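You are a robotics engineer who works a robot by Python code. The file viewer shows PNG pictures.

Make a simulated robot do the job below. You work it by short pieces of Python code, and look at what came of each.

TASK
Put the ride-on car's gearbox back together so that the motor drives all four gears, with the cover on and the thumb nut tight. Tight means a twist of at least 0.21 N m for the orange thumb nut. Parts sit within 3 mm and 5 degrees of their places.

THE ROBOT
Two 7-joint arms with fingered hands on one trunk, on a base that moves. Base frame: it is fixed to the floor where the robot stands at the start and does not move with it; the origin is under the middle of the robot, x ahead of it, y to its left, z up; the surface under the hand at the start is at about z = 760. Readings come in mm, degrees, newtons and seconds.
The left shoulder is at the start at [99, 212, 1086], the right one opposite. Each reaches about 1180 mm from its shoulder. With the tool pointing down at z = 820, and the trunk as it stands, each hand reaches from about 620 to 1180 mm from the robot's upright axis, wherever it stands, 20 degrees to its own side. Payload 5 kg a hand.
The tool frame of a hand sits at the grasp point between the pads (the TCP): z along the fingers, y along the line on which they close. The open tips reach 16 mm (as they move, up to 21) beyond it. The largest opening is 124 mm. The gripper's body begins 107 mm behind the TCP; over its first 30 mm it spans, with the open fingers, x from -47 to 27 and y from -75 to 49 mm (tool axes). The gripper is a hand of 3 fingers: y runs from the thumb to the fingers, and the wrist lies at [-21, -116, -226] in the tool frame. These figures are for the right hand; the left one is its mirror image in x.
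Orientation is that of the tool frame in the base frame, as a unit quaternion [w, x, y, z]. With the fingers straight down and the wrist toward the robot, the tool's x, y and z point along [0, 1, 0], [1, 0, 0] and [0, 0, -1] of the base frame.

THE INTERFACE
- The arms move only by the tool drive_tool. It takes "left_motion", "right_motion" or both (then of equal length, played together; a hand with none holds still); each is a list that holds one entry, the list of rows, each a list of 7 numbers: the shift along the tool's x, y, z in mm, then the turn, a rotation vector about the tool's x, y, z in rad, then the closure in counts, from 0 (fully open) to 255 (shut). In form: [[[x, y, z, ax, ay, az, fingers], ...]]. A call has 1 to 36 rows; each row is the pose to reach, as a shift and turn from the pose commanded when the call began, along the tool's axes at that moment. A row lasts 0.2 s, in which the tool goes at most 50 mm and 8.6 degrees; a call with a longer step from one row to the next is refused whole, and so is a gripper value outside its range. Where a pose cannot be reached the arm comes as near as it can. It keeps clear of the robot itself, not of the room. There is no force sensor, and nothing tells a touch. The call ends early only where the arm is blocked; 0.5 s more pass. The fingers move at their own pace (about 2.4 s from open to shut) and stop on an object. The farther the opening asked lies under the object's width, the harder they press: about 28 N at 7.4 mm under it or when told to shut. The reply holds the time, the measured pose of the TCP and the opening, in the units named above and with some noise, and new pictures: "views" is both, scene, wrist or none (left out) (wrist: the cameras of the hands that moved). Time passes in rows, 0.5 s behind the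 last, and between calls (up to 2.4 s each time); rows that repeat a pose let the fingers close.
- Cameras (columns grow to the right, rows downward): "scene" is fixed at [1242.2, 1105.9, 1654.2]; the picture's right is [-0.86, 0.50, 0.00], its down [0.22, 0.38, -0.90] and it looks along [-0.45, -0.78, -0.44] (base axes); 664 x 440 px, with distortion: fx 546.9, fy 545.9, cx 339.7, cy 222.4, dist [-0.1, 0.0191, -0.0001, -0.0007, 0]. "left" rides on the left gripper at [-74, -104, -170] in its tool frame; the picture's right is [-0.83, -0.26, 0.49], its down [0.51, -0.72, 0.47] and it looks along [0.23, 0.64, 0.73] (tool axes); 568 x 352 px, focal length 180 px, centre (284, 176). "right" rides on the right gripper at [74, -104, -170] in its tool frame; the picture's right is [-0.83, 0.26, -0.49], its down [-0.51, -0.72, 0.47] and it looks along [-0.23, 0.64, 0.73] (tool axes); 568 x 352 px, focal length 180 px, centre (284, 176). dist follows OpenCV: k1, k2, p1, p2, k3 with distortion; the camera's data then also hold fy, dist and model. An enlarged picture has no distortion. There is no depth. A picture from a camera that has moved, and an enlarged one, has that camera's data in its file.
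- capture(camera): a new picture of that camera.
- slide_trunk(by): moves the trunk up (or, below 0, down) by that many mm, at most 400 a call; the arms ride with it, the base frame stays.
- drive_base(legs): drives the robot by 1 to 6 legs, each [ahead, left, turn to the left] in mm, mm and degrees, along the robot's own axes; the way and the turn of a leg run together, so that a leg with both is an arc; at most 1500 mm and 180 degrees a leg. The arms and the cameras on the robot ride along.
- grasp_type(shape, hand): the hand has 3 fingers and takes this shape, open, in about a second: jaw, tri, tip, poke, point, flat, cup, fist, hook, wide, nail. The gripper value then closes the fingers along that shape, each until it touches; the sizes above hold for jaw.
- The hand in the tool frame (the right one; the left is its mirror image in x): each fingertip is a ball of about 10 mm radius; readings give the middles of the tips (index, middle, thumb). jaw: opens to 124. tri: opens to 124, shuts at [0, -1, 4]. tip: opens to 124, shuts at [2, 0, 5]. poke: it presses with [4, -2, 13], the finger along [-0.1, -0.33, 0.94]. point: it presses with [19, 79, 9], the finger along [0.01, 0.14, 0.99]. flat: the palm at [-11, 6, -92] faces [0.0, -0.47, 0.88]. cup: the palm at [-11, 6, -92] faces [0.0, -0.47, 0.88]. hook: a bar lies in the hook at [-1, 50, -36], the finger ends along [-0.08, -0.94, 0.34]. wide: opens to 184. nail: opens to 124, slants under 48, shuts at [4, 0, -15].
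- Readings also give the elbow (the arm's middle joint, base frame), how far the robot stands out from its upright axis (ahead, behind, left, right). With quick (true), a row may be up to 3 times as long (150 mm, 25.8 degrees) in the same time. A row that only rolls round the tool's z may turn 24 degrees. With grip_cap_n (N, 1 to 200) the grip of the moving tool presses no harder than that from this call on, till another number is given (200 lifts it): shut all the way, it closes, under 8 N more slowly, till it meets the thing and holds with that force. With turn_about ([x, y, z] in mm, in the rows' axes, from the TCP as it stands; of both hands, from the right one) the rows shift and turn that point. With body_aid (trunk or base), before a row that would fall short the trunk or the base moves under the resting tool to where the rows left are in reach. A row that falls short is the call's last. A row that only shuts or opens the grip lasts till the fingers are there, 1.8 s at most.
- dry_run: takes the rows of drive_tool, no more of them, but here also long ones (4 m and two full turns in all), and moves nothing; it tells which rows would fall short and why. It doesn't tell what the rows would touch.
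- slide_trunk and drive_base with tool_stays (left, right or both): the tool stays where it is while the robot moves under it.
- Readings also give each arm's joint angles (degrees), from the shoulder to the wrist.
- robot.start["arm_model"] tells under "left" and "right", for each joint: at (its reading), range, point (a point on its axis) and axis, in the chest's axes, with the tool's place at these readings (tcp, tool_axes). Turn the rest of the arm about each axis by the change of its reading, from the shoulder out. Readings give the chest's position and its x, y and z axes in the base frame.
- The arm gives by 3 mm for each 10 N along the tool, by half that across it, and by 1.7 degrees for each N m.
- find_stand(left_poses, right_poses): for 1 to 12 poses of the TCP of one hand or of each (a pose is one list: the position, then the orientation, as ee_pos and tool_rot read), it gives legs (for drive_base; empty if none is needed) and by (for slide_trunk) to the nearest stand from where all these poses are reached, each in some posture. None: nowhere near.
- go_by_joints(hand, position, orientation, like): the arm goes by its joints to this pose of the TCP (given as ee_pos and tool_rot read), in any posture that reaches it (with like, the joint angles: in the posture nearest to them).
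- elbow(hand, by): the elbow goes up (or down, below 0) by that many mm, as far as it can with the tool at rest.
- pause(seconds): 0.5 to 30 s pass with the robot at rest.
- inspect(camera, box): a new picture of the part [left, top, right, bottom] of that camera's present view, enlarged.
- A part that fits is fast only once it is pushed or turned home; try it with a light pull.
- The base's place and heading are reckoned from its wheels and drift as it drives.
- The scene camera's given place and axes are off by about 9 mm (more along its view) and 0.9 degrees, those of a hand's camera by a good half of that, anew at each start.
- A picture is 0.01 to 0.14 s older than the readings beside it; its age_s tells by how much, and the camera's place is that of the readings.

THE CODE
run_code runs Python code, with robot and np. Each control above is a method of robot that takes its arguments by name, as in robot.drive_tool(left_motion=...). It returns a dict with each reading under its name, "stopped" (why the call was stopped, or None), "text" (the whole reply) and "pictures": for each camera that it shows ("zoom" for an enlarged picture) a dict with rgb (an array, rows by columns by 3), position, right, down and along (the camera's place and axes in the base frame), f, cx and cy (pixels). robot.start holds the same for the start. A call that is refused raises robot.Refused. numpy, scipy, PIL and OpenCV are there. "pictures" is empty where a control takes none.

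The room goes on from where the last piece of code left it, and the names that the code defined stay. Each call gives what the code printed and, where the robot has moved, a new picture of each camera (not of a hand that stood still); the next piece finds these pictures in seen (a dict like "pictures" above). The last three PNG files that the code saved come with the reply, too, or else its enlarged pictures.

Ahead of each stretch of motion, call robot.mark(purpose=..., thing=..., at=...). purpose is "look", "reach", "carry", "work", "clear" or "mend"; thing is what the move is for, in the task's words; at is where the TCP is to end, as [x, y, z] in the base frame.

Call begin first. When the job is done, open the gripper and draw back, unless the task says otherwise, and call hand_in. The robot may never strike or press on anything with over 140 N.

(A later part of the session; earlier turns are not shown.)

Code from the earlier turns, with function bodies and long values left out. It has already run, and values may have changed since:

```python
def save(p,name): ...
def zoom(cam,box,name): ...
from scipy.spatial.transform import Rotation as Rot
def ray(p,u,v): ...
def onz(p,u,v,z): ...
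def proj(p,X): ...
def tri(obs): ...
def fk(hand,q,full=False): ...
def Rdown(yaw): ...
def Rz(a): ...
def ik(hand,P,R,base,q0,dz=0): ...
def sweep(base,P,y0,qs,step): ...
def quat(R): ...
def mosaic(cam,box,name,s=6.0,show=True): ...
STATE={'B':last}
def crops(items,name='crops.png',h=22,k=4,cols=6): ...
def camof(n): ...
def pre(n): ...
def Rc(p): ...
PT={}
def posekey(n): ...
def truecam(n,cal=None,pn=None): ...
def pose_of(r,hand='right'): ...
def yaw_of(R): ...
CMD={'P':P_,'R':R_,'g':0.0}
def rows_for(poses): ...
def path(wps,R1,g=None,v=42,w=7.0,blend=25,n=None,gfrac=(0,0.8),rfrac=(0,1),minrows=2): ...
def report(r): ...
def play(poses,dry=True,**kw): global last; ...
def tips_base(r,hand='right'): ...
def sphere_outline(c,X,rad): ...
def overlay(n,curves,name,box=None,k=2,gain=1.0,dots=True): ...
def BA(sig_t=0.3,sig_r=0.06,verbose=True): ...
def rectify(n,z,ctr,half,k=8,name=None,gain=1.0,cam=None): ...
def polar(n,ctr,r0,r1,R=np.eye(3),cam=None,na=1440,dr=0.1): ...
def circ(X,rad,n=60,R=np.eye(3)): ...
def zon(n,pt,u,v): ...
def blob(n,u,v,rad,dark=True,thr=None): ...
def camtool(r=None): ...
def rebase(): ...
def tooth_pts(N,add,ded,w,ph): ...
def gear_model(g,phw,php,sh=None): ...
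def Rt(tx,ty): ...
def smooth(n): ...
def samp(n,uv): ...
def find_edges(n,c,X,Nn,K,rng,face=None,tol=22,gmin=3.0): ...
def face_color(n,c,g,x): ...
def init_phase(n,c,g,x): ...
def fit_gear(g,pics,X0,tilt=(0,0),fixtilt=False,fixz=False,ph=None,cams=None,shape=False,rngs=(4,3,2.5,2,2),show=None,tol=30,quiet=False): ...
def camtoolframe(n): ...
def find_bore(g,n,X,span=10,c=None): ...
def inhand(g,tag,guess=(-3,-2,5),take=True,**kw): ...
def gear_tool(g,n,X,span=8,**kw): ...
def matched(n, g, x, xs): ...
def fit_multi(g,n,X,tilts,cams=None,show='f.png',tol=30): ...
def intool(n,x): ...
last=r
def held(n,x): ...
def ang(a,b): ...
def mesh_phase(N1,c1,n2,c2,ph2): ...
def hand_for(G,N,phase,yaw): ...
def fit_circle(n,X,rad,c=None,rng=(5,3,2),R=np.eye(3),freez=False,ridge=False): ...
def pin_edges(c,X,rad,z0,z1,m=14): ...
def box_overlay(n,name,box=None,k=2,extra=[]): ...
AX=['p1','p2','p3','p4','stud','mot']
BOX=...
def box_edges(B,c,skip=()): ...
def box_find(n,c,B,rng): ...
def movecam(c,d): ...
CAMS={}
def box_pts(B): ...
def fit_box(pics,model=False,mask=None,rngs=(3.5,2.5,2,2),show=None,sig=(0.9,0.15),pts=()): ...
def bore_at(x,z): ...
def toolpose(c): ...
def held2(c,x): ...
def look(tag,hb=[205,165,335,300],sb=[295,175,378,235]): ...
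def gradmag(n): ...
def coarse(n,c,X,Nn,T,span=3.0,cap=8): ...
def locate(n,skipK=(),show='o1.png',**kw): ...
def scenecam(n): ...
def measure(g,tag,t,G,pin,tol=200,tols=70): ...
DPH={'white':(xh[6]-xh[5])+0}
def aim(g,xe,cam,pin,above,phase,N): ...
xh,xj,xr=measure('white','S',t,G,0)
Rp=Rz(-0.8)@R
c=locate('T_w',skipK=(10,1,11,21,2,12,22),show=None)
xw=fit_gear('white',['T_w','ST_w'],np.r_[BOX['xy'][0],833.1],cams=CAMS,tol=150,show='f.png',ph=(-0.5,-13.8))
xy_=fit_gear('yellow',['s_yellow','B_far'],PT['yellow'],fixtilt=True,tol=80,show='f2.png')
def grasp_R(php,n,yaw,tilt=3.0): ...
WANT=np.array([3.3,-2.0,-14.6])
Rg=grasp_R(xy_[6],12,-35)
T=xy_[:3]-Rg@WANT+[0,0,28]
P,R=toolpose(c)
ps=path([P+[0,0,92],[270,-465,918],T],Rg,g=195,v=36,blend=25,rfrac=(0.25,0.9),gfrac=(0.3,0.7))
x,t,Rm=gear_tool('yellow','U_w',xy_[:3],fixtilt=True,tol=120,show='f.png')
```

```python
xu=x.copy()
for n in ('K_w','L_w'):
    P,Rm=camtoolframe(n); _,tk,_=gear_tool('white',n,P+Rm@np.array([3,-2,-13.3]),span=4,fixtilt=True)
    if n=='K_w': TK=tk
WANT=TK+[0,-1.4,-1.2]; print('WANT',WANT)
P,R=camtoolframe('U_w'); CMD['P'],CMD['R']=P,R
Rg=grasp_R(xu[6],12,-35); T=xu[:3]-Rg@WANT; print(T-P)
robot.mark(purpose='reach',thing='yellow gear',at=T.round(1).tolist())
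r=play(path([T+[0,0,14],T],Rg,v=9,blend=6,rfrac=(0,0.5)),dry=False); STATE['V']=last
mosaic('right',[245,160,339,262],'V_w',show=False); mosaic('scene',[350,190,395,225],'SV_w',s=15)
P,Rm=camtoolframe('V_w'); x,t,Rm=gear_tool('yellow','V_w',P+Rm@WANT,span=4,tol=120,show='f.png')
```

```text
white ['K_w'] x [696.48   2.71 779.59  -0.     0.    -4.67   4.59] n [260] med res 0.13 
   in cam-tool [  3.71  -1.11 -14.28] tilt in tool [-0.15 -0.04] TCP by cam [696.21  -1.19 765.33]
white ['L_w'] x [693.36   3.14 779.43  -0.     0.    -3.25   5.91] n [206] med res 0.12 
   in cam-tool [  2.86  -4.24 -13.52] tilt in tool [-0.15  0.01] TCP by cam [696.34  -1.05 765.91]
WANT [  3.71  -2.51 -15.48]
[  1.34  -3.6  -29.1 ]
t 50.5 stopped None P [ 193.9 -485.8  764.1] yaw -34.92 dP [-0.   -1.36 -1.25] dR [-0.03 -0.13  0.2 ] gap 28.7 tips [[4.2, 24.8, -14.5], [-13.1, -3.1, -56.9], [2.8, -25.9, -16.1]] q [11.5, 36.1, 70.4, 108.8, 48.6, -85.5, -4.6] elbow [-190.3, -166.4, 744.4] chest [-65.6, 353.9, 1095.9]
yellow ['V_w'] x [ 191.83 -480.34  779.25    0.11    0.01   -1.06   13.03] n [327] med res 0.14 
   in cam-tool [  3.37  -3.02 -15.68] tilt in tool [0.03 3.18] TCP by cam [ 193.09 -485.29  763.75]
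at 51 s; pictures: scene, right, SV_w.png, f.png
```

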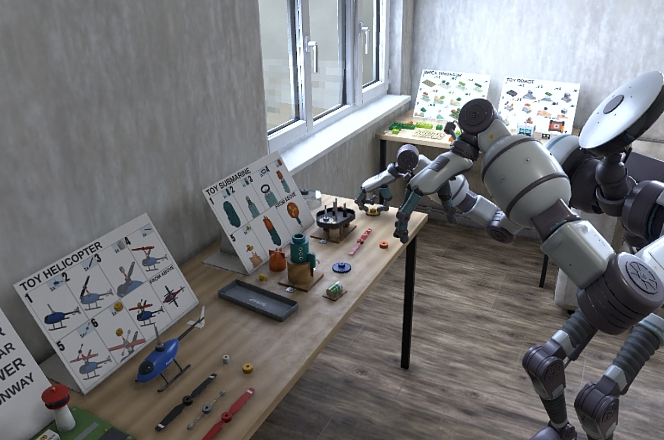

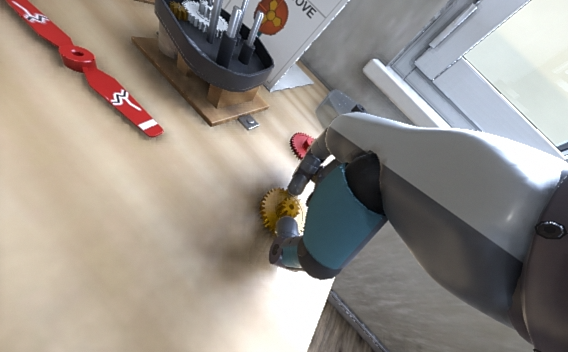

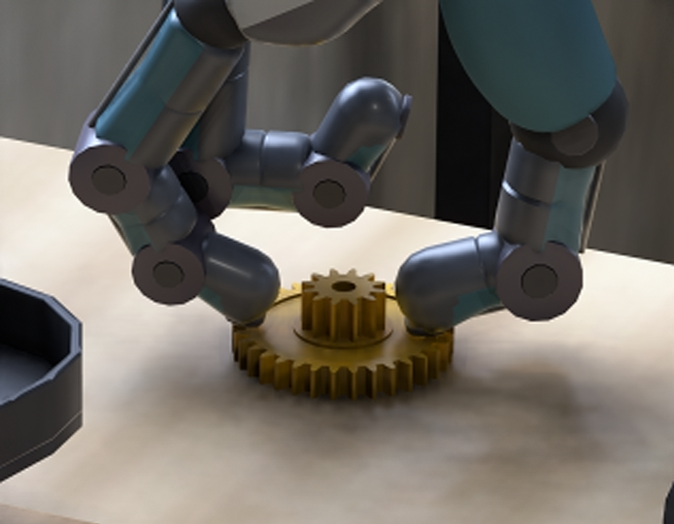

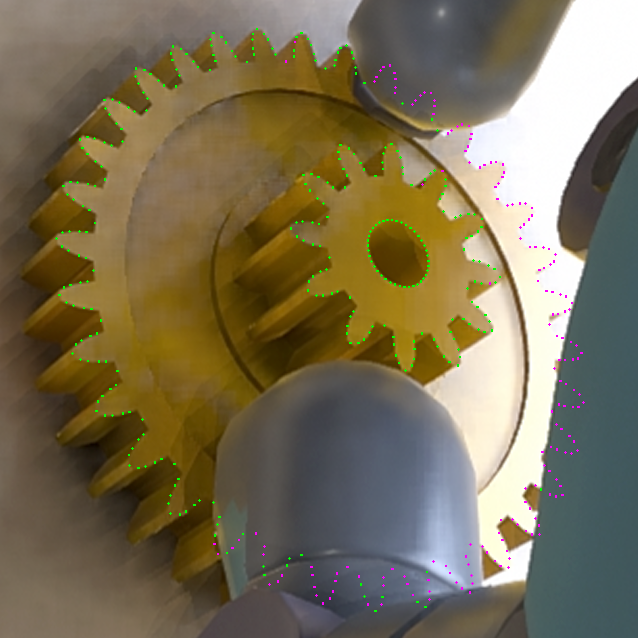

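```python
T=CMD['P']+[0,0,-0.7]; R=CMD['R']
r=play([(T,R,195)]+[(T,R,255)]*4,dry=False,grip_cap_n=10)
mosaic('right',[245,160,339,262],'W0_w',show=False); mosaic('scene',[350,190,395,225],'SW0_w',s=15)
P,Rm=camtoolframe('W0_w'); x,t,Rm=gear_tool('yellow','W0_w',P+Rm@WANT,span=4,tol=120)
robot.mark(purpose='carry',thing='yellow gear',at=(T+[0,0,16]).round(1).tolist())
r=play([(T+[0,0,z],R,255) for z in (3,9,16)],dry=False); STATE['W']=last
mosaic('right',[245,160,339,262],'W_w'); mosaic('scene',[350,187,395,222],'SW_w',s=15)
```

```text
t 52.4 stopped None P [ 193.4 -485.5  762.6] yaw -34.92 dP [-0.5  -1.06 -2.05] dR [-0.03 -0.13  0.2 ] gap 16.7 tips [[5.5, 16.7, -14.4], [-12.9, -5.7, -66.7], [3.1, -19.4, -18.4]] q [11.5, 36.1, 70.4, 108.6, 48.6, -85.4, -4.7] elbow [-188.9, -164.8, 744.6] chest [-65.5, 353.9, 1095.9]
yellow ['W0_w'] x [ 193.66 -479.89  779.57    0.15   -0.16   -0.38   13.6 ] n [325] med res 0.19 
   in cam-tool [  4.11  -2.97 -17.09] tilt in tool [-0.14  3.1 ] TCP by cam [ 194.52 -485.48  762.67]
t 53.4 stopped None P [ 192.4 -484.7  777.9] yaw -34.92 dP [-1.5  -0.26 -2.75] dR [-0.03 -0.13  0.2 ] gap 16.5 tips [[4.8, 17.3, -15.6], [-12.9, -3.1, -71.0], [3.1, -19.4, -18.4]] q [11.3, 37.1, 71.3, 109.3, 49.2, -86.8, -4.0] elbow [-191.1, -174.0, 750.7] chest [-65.6, 353.9, 1095.9]
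at 53 s; pictures: scene, right, SW0_w.png, W_w.png, SW_w.png
```

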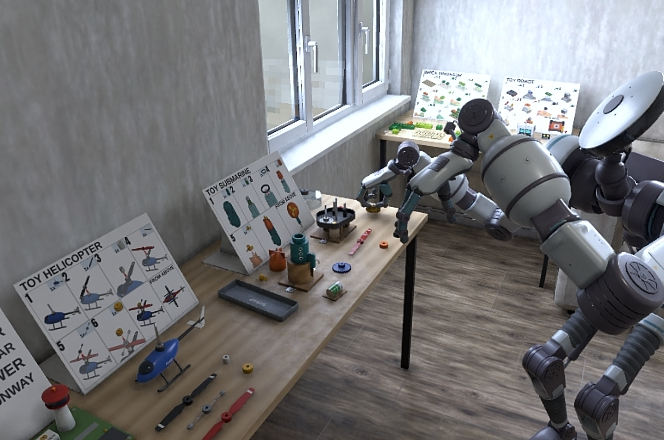

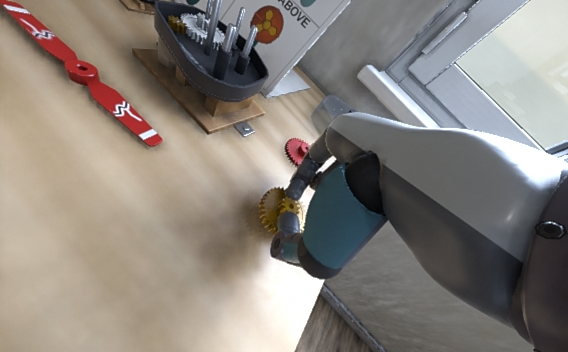

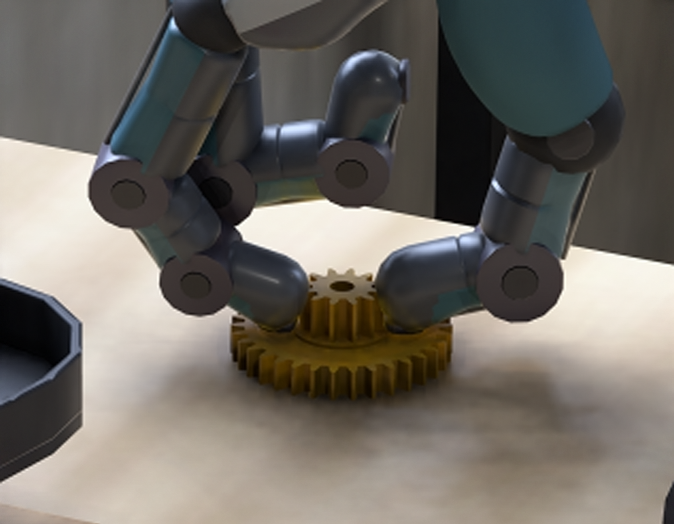

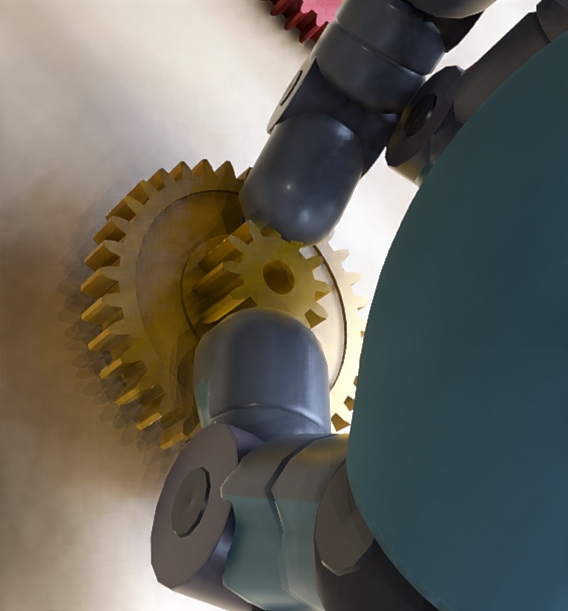

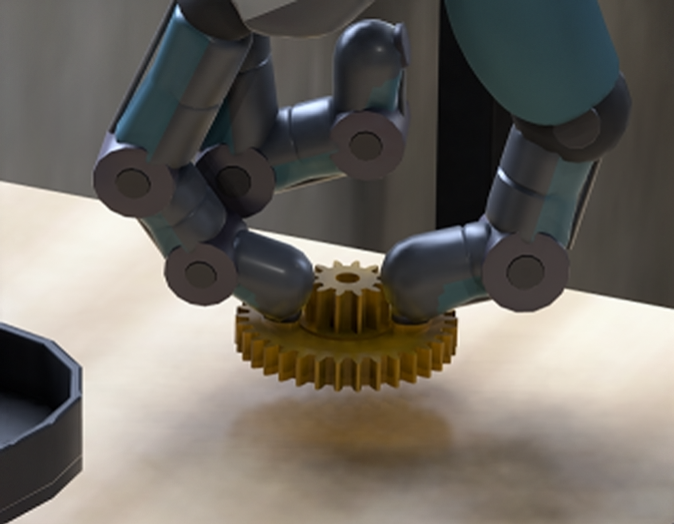

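```python
P,Rm=camtoolframe('W_w'); X=find_bore('yellow','W_w',P+Rm@np.array([4,-3,-16.5]),span=4)
x=fit_multi('yellow','W_w',X,[(0,0),(2,0),(-2,0),(0,2),(0,-2)],tol=200); t,G,P,R=held2(truecam('W_w'),x); DPH['yellow']=x[6]-x[5]
# white gear and motor pinion as they now stand
mosaic('scene',[310,195,360,232],'SW_b',s=10,show=False); scenecam('SW_b')
xw=fit_gear('white',['SW_b'],np.r_[BOX['xy'][0],833.2],cams=CAMS,tol=100,ph=(-0.3,-13.1),fixz=True,fixtilt=True,show='f2.png')
xm=fit_gear('mot',['T_w'],np.r_[BOX['xy'][5],BOX['zm']],cams=CAMS,tol=200,ph=(0,-2.9),fixz=True,fixtilt=True)
phy=mesh_phase(34,BOX['xy'][1],11,BOX['xy'][0],xw[6]); Rp=hand_for(G,34,phy,-22); print(phy,yaw_of(Rp))
H=np.r_[BOX['xy'][1],BOX['zt']+19+26]-Rp@t; print(H)
CMD['P'],CMD['R']=P,R
ps=path([[P[0]+15,P[1],900],[330,-462,918],[H[0],H[1],918],H],Rp,v=28,blend=35,rfrac=(0.05,0.7))
for p in ps: print(p[0].round(0),end=' ')
print(robot.dry_run(right_motion=[rows_for(ps)])['text'])
```

```text
yellow ['W_w'] x [ 192.1  -479.91  794.2    -0.11   -0.73   -0.5    13.55] n [326] med res 0.21 
   held at [  4.1   -3.08 -16.52] axis [-0.2   2.52] TCP [ 193.04 -485.53  777.87] yaw -34.93
white ['SW_b'] x [ 432.68 -411.78  833.2    -0.      0.     -1.21  -14.22] n [286] med res 0.13 
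mot ['T_w'] x [ 418.27 -380.45  822.65   -0.      0.      0.      2.27] n [88] med res 0.15 
4.626725942679588 -19.19454406769912
[ 418.86 -449.98  896.19]
[ 194. -486.  787.] [ 197. -486.  806.] [ 200. -486.  832.] [ 203. -486.  858.] [ 209. -485.  883.] [ 227. -482.  901.] [ 252. -477.  906.] [ 277. -472.  910.] [ 303. -467.  914.] [ 328. -463.  917.] [ 354. -459.  918.] [ 380. -455.  918.] [ 405. -452.  916.] [ 419. -450.  905.] [ 419. -450.  896.] every row is in reach
right fingertips at the last pose, as now bent (base frame): [[435.0, -450.0, 912.0], [409.0, -459.0, 968.0], [401.0, -440.0, 914.0]]
at 53 s; pictures: scene, f.png, f2.png
```

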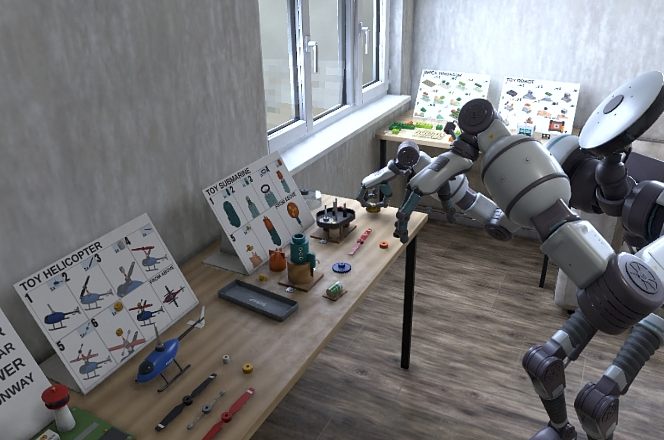

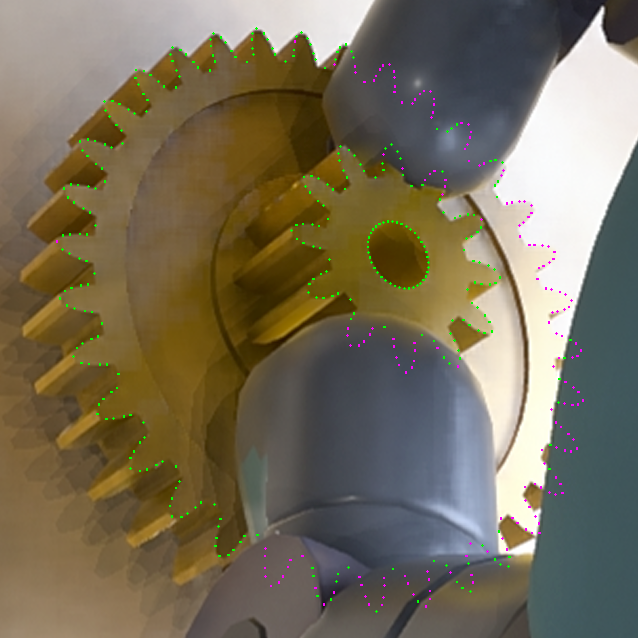

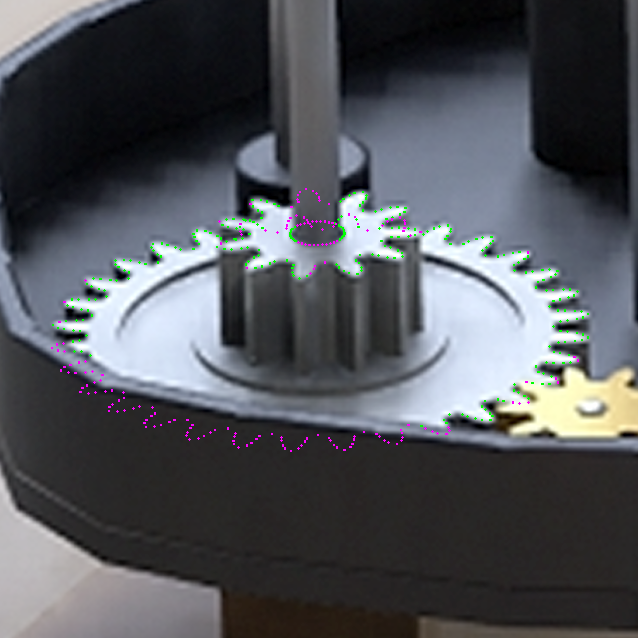

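```python
robot.mark(purpose='carry',thing='yellow gear',at=H.round(1).tolist())
r=play(ps,dry=False); STATE['X']=last
look('X',hb=[195,130,335,290],sb=[295,170,378,235]); scenecam('SX_w')
```

```text
t 56.7 stopped None P [ 418.4 -448.9  895.1] yaw -19.37 dP [-0.46  1.08 -1.09] dR [-0.16  0.21 -0.18] gap 16.5 tips [[4.8, 17.3, -15.6], [-12.9, -3.1, -71.0], [3.1, -19.4, -18.4]] q [20.7, 64.7, 47.8, 96.8, 61.8, -81.6, 4.6] elbow [-74.7, -300.4, 907.2] chest [-65.6, 353.7, 1095.9]
at 57 s; pictures: scene, right, X_w.png, SX_w.png
```

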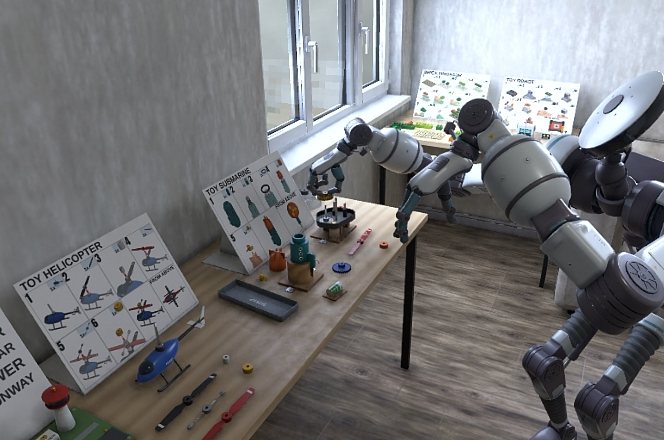

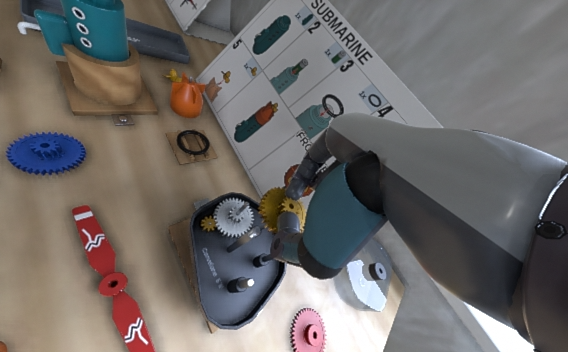

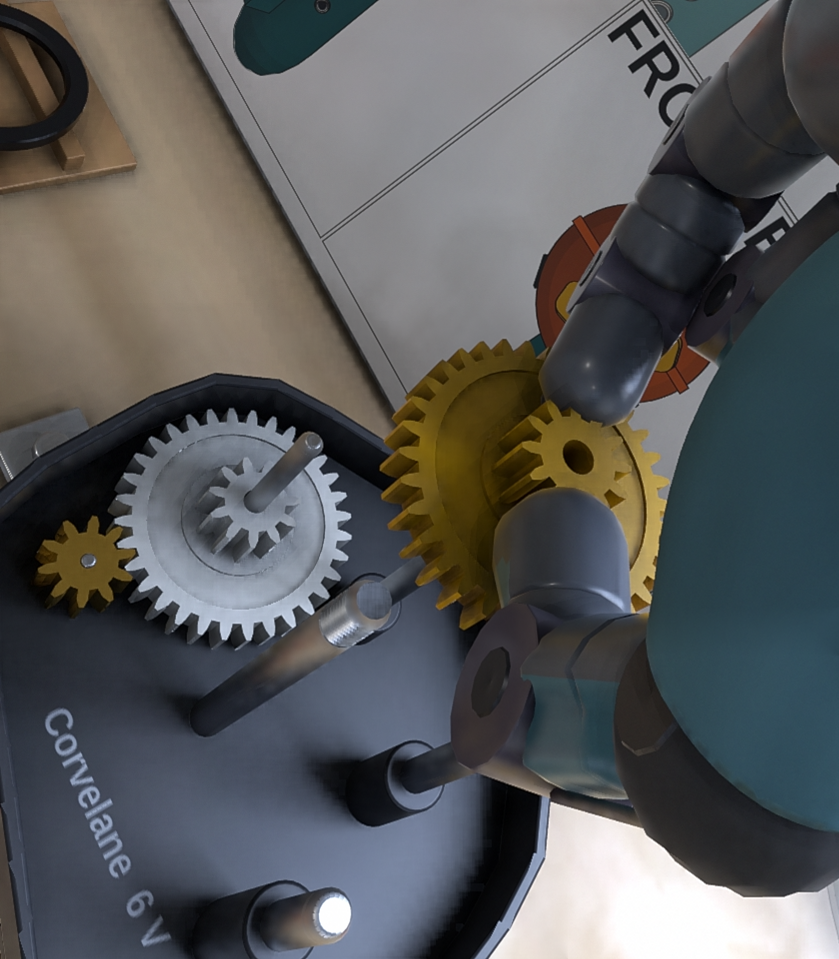

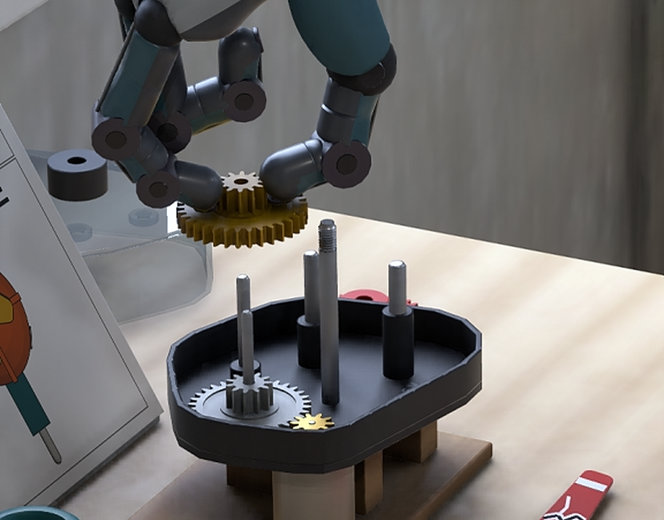

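```python
BOX['phm']=2.3
c=locate('X_w',skipK=(10,),pts=[('X_w','p4',334,913.5),('X_w','stud',374.5,601),('X_w','p1',313,440.5),('X_w','mot',88,561)])
xm=fit_gear('mot',['X_w'],np.r_[BOX['xy'][5],BOX['zm']],cams=CAMS,tol=200,ph=(0,2.3),fixz=True,fixtilt=True); BOX['phm']=xm[6]
xw=fit_gear('white',['X_w'],np.r_[BOX['xy'][0],833.2],cams=CAMS,tol=100,ph=(-1.2,-14.2),show='f2.png')
xh,xj,xr=measure('yellow','X',t,G,1); held2(CAMS['X_w'],xh)
phy=mesh_phase(34,BOX['xy'][1],11,xw[:2],xw[6]); print(phy,xj[5]%(360/34))
```

```text
coarse [-0.52  0.39 -0.27]
X_w dcam [ 1.1   0.59  0.81 -0.03  0.21 -0.32] edges 316
med 0.34
mot ['X_w'] x [ 418.48 -381.18  822.65   -0.     -0.      0.      1.6 ] n [97] med res 0.16 
white ['X_w'] x [ 432.48 -411.83  833.29   -0.03    0.02   -1.23  -14.55] n [339] med res 0.13 
yellow ['X_w'] x [ 416.58 -443.77  912.77   -0.24    0.58   14.7    28.77] n [369] med res 0.19 
yellow ['SX_w'] x [ 416.07 -444.7   912.77   -0.24    0.58   14.23   28.91] n [137] med res 0.14 
yellow ['X_w', 'SX_w'] x [ 416.41 -443.56  913.13   -0.2     0.63   14.71   28.86] n [365, 260] med res 0.27 
hand bore bottom - pin [-0.26  0.95] above pin top 26.22
joint bore bottom - pin [-0.45  1.18] above pin top 26.59
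ray+scene lateral bore bottom - pin [-0.26  0.96] above pin top 26.23
scene lateral offset 0.68 [-0.88  0.47  0.  ]
   held at [  4.16  -3.17 -16.56] axis [-0.16  2.54] TCP [ 418.68 -449.11  896.37] yaw -19.61
5.170286722803798 4.117146475575371
at 57 s; pictures: o1.png, f2.png, f.png
```

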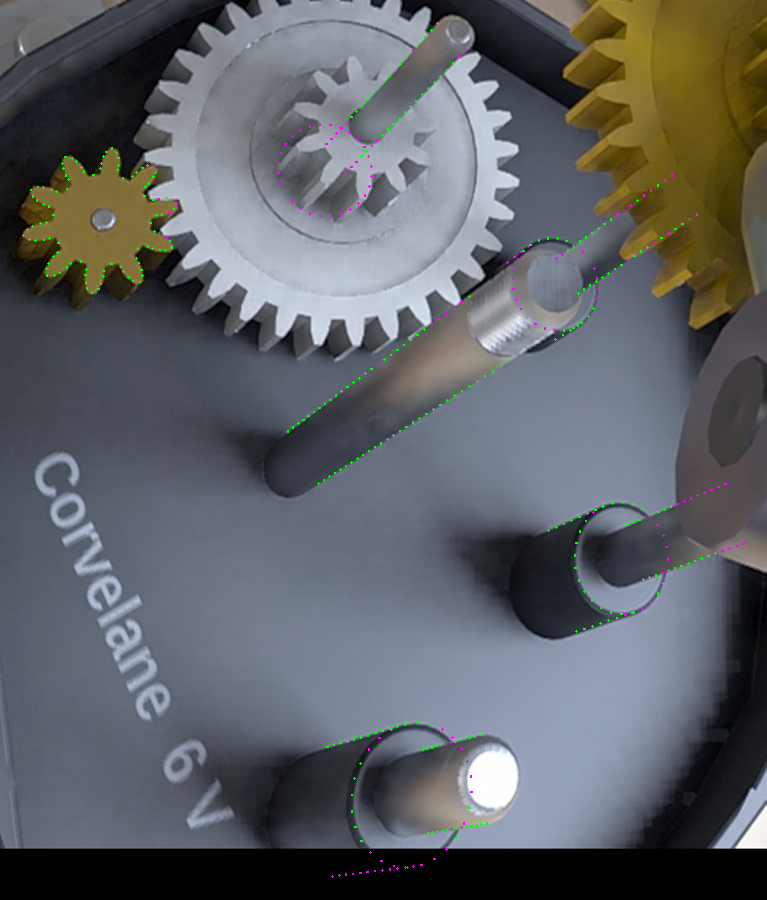

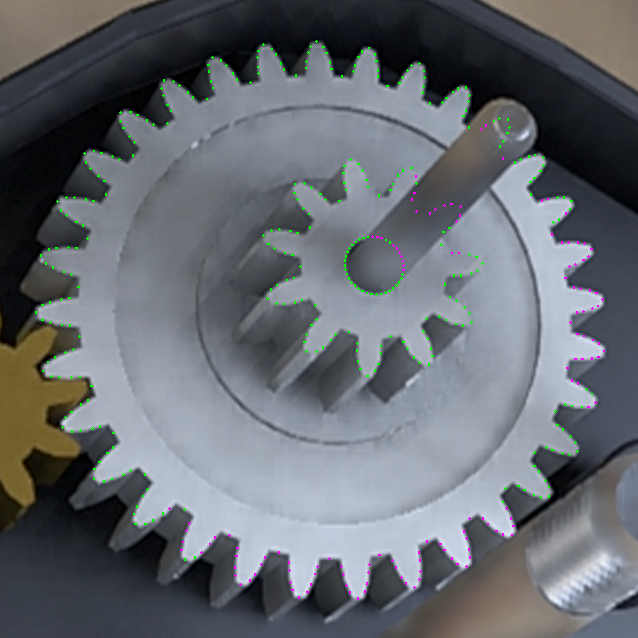

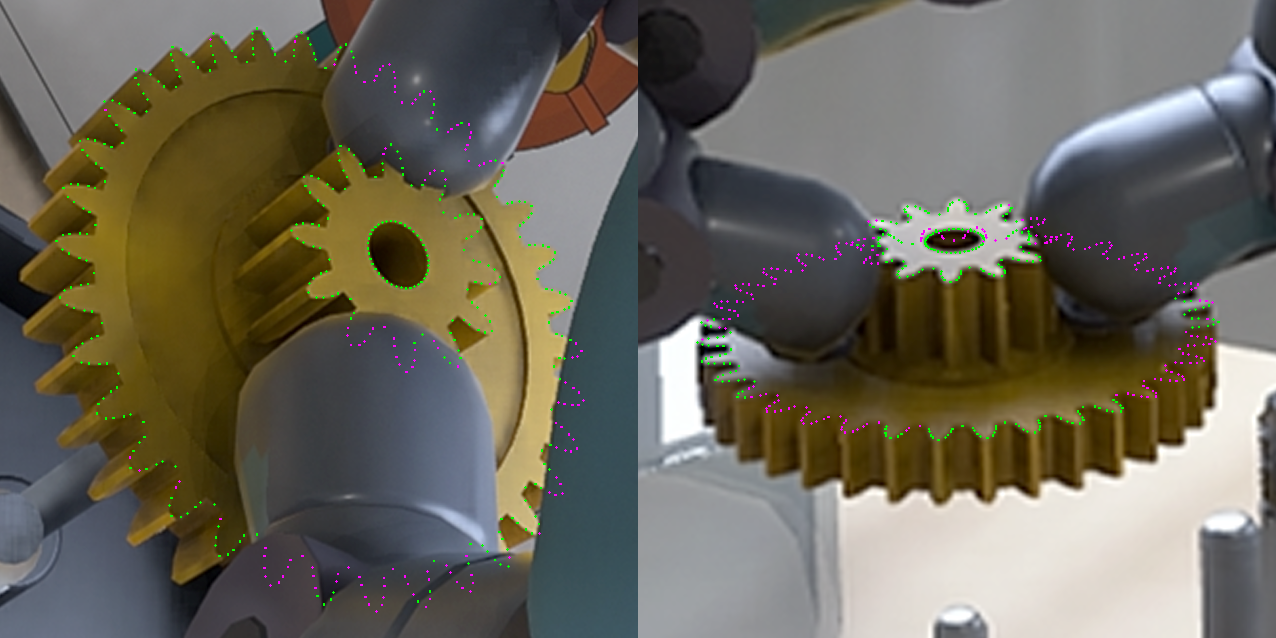

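```python
phy=4.95
t,G,T,Rp=aim('yellow',xh,CAMS['X_w'],1,1.8,phy,34)
robot.mark(purpose='carry',thing='yellow gear',at=T.round(1).tolist())
r=play(path([T+[0,0,12],T],Rp,v=8,blend=6,rfrac=(0,0.6)),dry=False); STATE['Y']=last
def check(g,tag,pin,skipK,hb=[195,170,335,310],show=None):
    mosaic('right',hb,tag+'_w',show=False); mosaic('scene',[295,175,378,235],'S'+tag+'_w',s=8,show=True); scenecam('S'+tag+'_w')
    locate(tag+'_w',skipK=skipK,show=show); out=measure(g,tag,t,G,pin); held2(CAMS[tag+'_w'],out[0]); return out
xh,xj,xr=check('yellow','Y',1,(10,),show='o1.png')
```

```text
held at [  4.16  -3.17 -16.56] axis [-0.16  2.54] TCP [ 418.68 -449.11  896.37] yaw -19.61
   shift [  0.31  -0.93 -24.42] turn [ 0.25 -0.58  0.83]
t 58.3 stopped None P [ 420.8 -448.5  872.1] yaw -18.48 dP [1.82 1.54 0.15] dR [ 0.01 -0.44  0.32] gap 16.5 tips [[4.8, 17.3, -15.6], [-12.9, -3.1, -71.0], [3.1, -19.4, -18.4]] q [20.5, 62.9, 47.0, 96.4, 61.7, -79.3, 2.7] elbow [-79.4, -293.8, 891.9] chest [-65.5, 353.8, 1095.9]
coarse [-0.28  0.42 -0.24]
Y_w dcam [ 0.2   0.47  0.03 -0.03  0.04 -0.22] edges 293
med 0.3
yellow ['Y_w'] x [ 417.71 -444.92  889.25   -0.09   -0.33   15.71   29.77] n [356] med res 0.19 
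yellow ['SY_w'] x [ 417.01 -446.51  889.25   -0.09   -0.33   16.     30.1 ] n [135] med res 0.15 
yellow ['Y_w', 'SY_w'] x [ 417.4  -444.57  889.84   -0.03   -0.29   15.7    29.78] n [354, 254] med res 0.35 
hand bore bottom - pin [ 1.18 -0.15] above pin top 2.71
joint bore bottom - pin [0.85 0.22] above pin top 3.29
ray+scene lateral bore bottom - pin [ 1.26 -0.25] above pin top 2.55
scene lateral offset -1.23 [-0.88  0.47  0.  ]
   held at [  4.2   -3.24 -16.66] axis [-0.18  2.56] TCP [ 420.22 -450.24  872.79] yaw -18.64
at 58 s; pictures: scene, right, SY_w.png, o1.png, f.png
```

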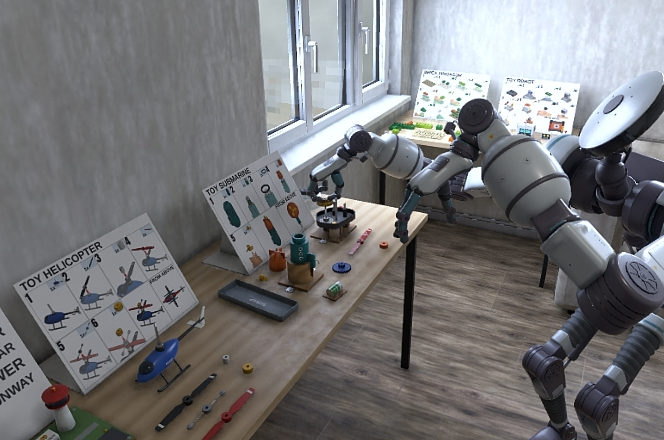

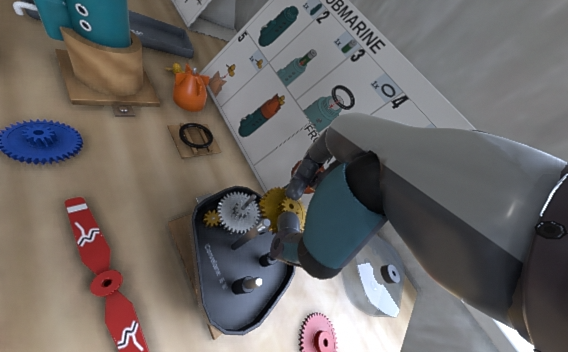

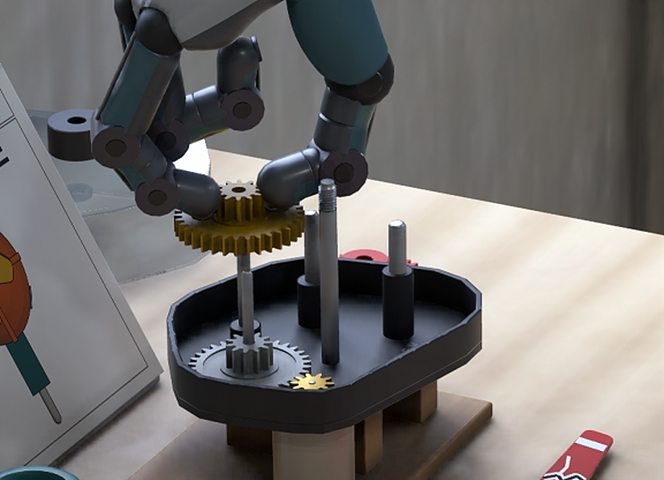

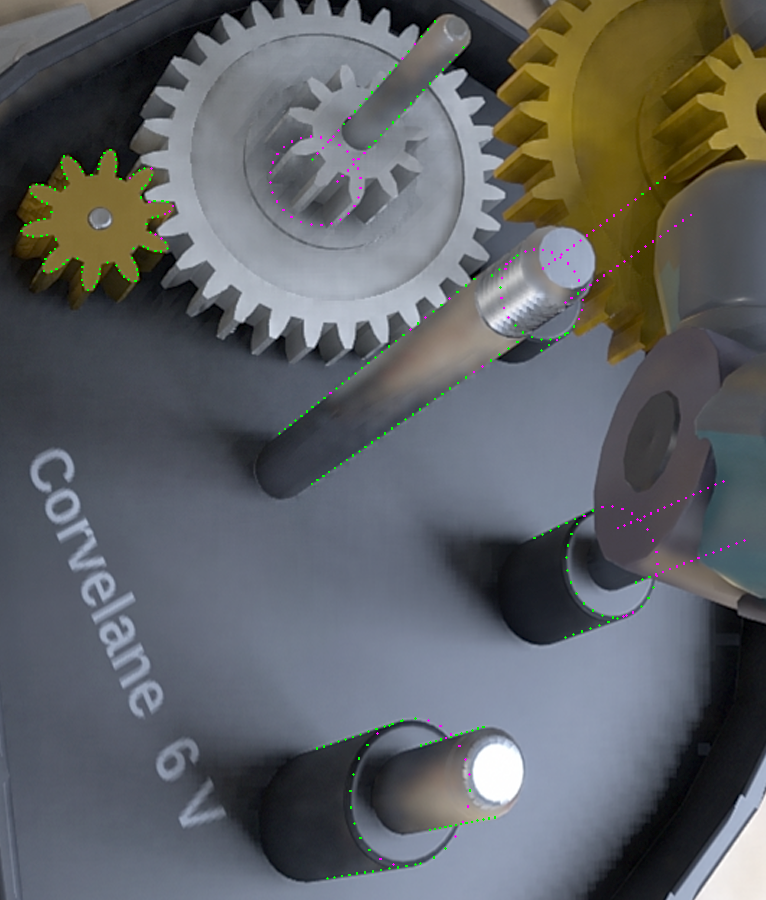

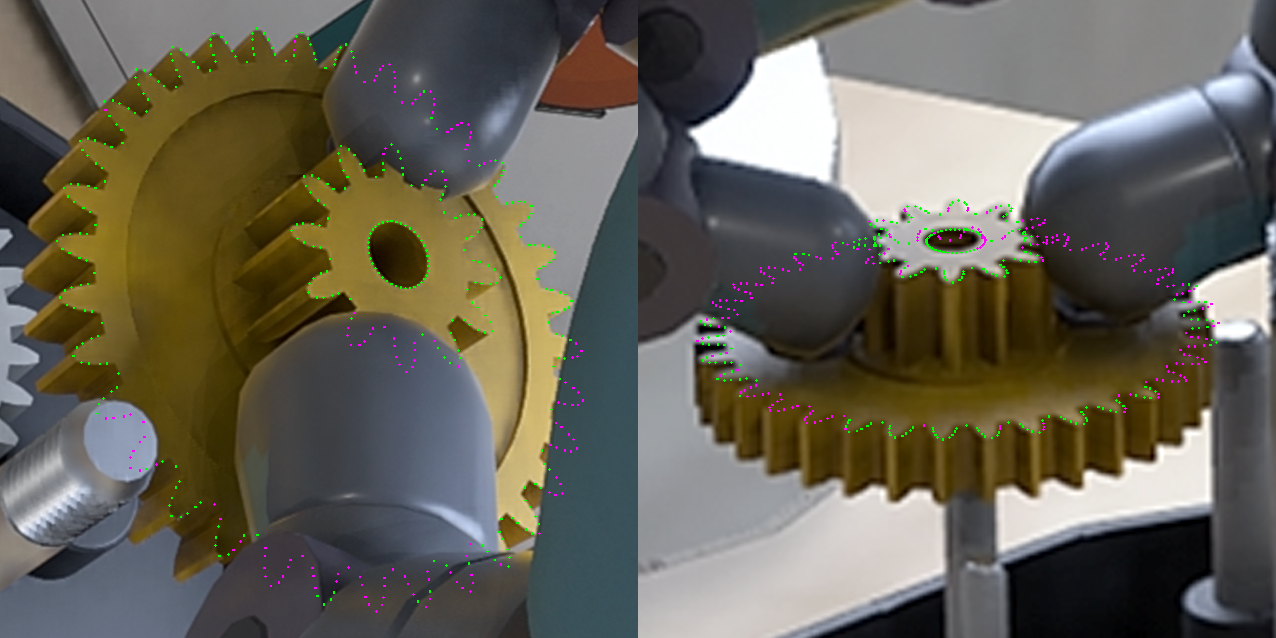

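```python
t,G,T,Rp=aim('yellow',xh,CAMS['Y_w'],1,0.0,phy,34)
robot.mark(purpose='carry',thing='yellow gear',at=(T-[0,0,40]).round(1).tolist())
r=play([(T-[0,0,z],Rp,255) for z in (-2.2,-1.2,0.5,2,4,6)],dry=False); STATE['Y2']=last
xh,xj,xr=check('yellow','Y2',1,(10,))
```

```text
held at [  4.2   -3.24 -16.66] axis [-0.18  2.56] TCP [ 420.22 -450.24  872.79] yaw -18.64
   shift [-1.18  0.13 -2.73] turn [ 0.09  0.33 -0.17]
t 60.0 stopped None P [ 418.3 -449.9  864.4] yaw -18.48 dP [-0.74  0.21  0.34] dR [0.11 0.05 0.34] gap 16.3 tips [[4.6, 17.3, -14.3], [-12.9, -3.1, -71.0], [3.1, -19.4, -18.4]] q [20.2, 62.3, 46.9, 96.4, 61.5, -79.1, 2.5] elbow [-79.9, -294.0, 887.6] chest [-65.3, 353.8, 1095.9]
coarse [-0.64 -0.11 -1.5 ]
Y2_w dcam [ 0.06 -0.23  0.94  0.12  0.09  0.02] edges 263
med 0.36
yellow ['Y2_w'] x [ 416.02 -445.05  880.2     1.69   -1.83   15.56   29.63] n [371] med res 0.19 
yellow ['SY2_w'] x [ 415.46 -445.84  880.2     1.69   -1.83   16.88   29.89] n [132] med res 0.17 
yellow ['Y2_w', 'SY2_w'] x [ 415.83 -444.85  880.57    1.8    -1.8    15.6    29.71] n [370, 307] med res 0.22 
hand bore bottom - pin [-0.01  0.31] above pin top -6.34
joint bore bottom - pin [-0.21  0.55] above pin top -5.97
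ray+scene lateral bore bottom - pin [-0.1   0.41] above pin top -6.19
scene lateral offset 0.28 [-0.88  0.47  0.  ]
   held at [  4.27  -3.11 -16.61] axis [-2.11  1.12] TCP [ 418.28 -450.28  863.72] yaw -18.42
at 60 s; pictures: scene, right, SY2_w.png, f.png
```

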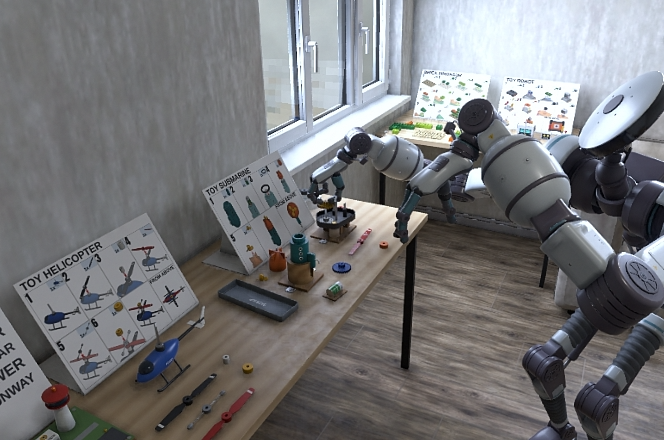

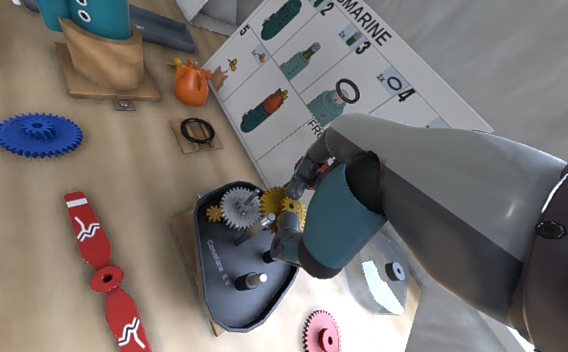

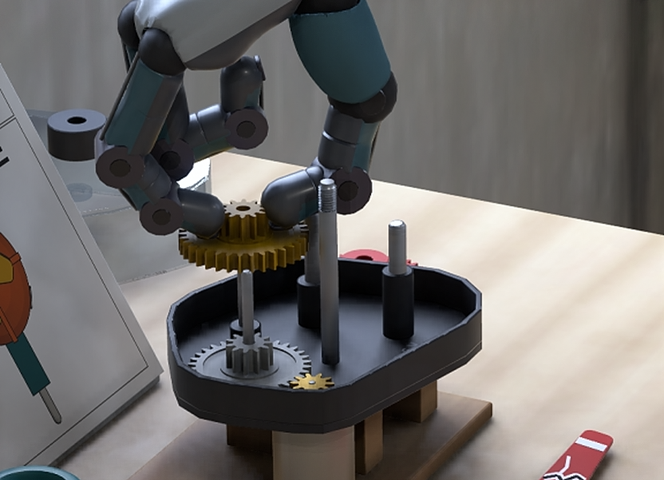

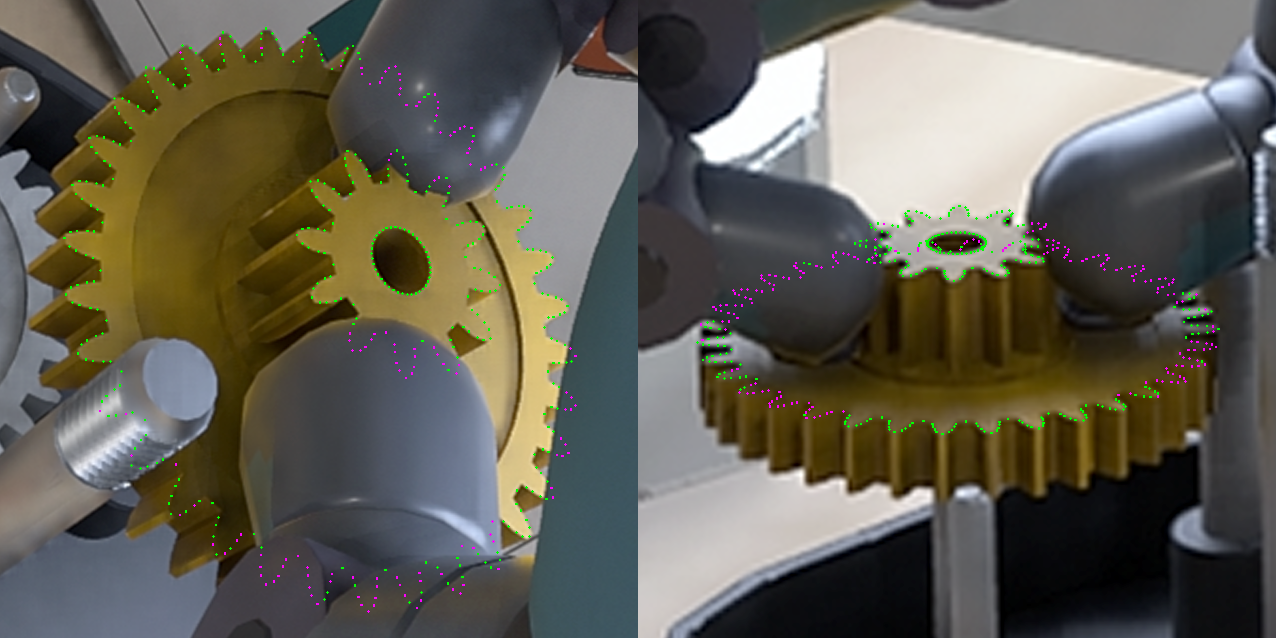

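```python
P,R=toolpose(CAMS['X_w'])
X,e=tri([(CAMS['X_w'],490,680),(CAMS['SX_w'],346,164)]); print('thumb joint near face',R.T@(X-P),e)
P,R=toolpose(CAMS['Y2_w'])
for i,k in enumerate(AX): print(k,(R.T@(np.r_[BOX['xy'][i],P[2]]-P))[:2])
mosaic('left',[470,150,568,260],'L_box')
overlay('Y2_w',[],'o1.png',box=[200,200,760,640],k=1.8,gain=1.6)
overlay('B_far',[],'o2.png',box=[150,0,520,290],k=2.2,gain=1.3)
```

```text
thumb joint near face [ 11.71 -48.52 -25.67] [0.2, 0.2]
p1 [40.85  1.52]
p2 [ 4.68 -3.28]
p3 [-13.36 -37.49]
p4 [  6.8  -72.36]
stud [ 27.78 -37.17]
mot [ 65.64 -21.61]
at 60 s; pictures: L_box.png, o1.png, o2.png
```

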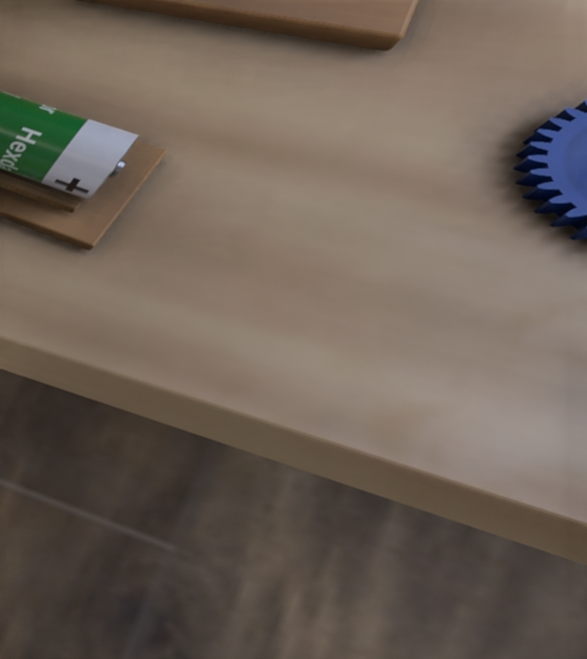

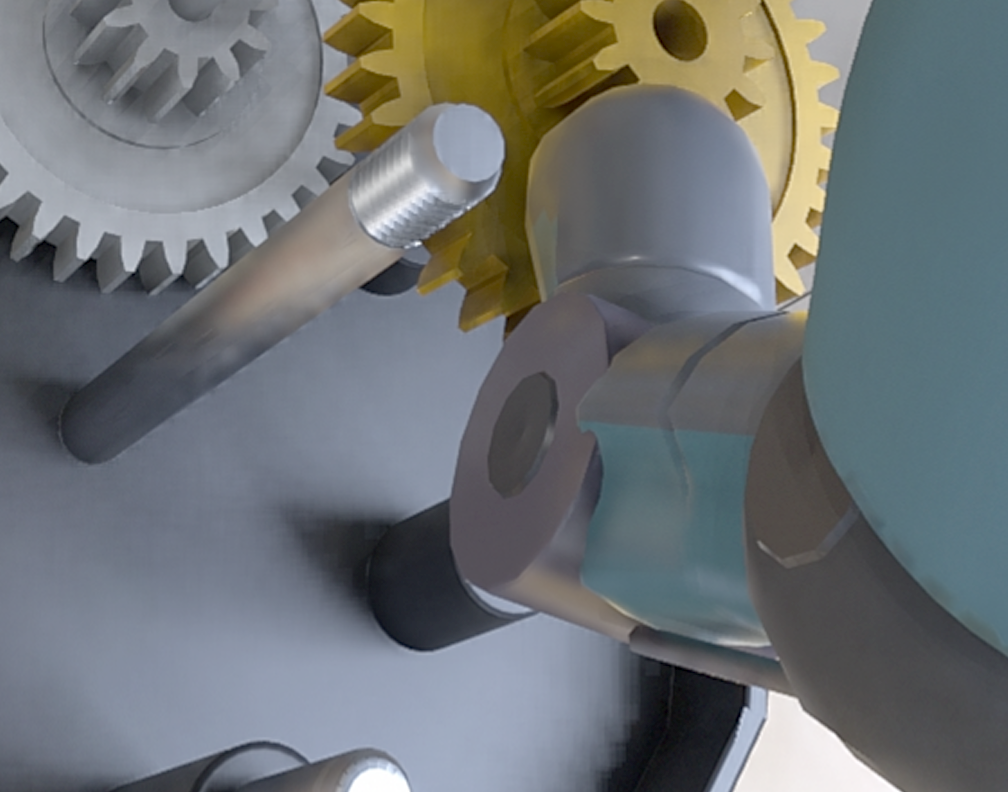

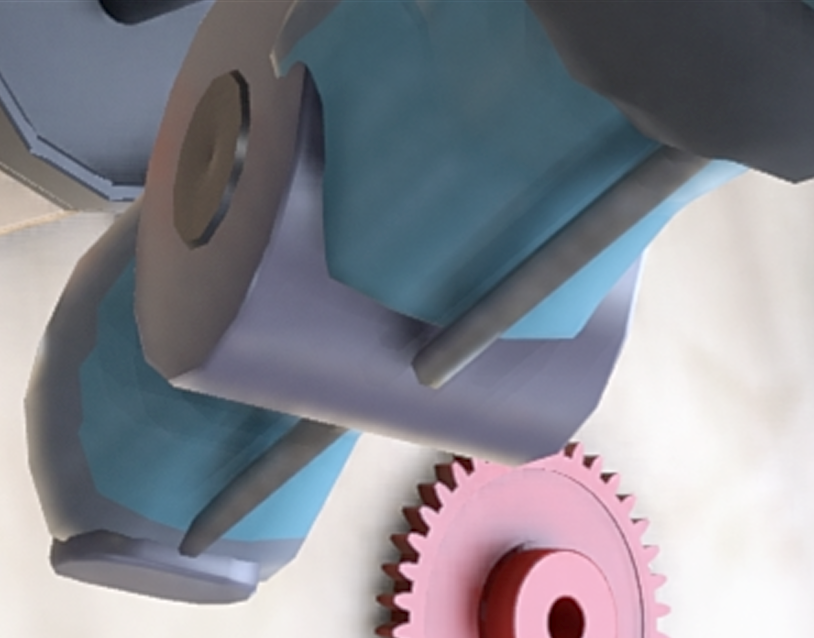

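```python
X,e=tri([(CAMS['Y2_w'],655,465),(CAMS['SY2_w'],373,101)]); print('thumb upper joint face',R.T@(X-P),e)
t,G,P,R=held2(CAMS['Y2_w'],xh)
Rp=Rz(-360/34+(phy-(xh[5]%(360/34))))@R; print(yaw_of(Rp))
for i,k in enumerate(AX): print(k,(Rp.T@(np.r_[BOX['xy'][i]-BOX['xy'][1],0]))[:2]+t[:2])
overlay('SY2_w',[],'o1.png',box=[80,0,440,300],k=3,gain=1.6)
```

```text
thumb upper joint face [ 10.34 -59.32 -66.79] [0.1, 0.1]
   held at [  4.27  -3.11 -16.61] axis [-2.11  1.12] TCP [ 418.28 -450.28  863.72] yaw -18.42
-29.024047698237855
p1 [40.7  -5.05]
p2 [ 4.27 -3.11]
p3 [-19.77 -33.43]
p4 [ -6.38 -71.41]
stud [ 20.73 -40.68]
mot [ 60.81 -32.34]
at 60 s; pictures: o1.png
```

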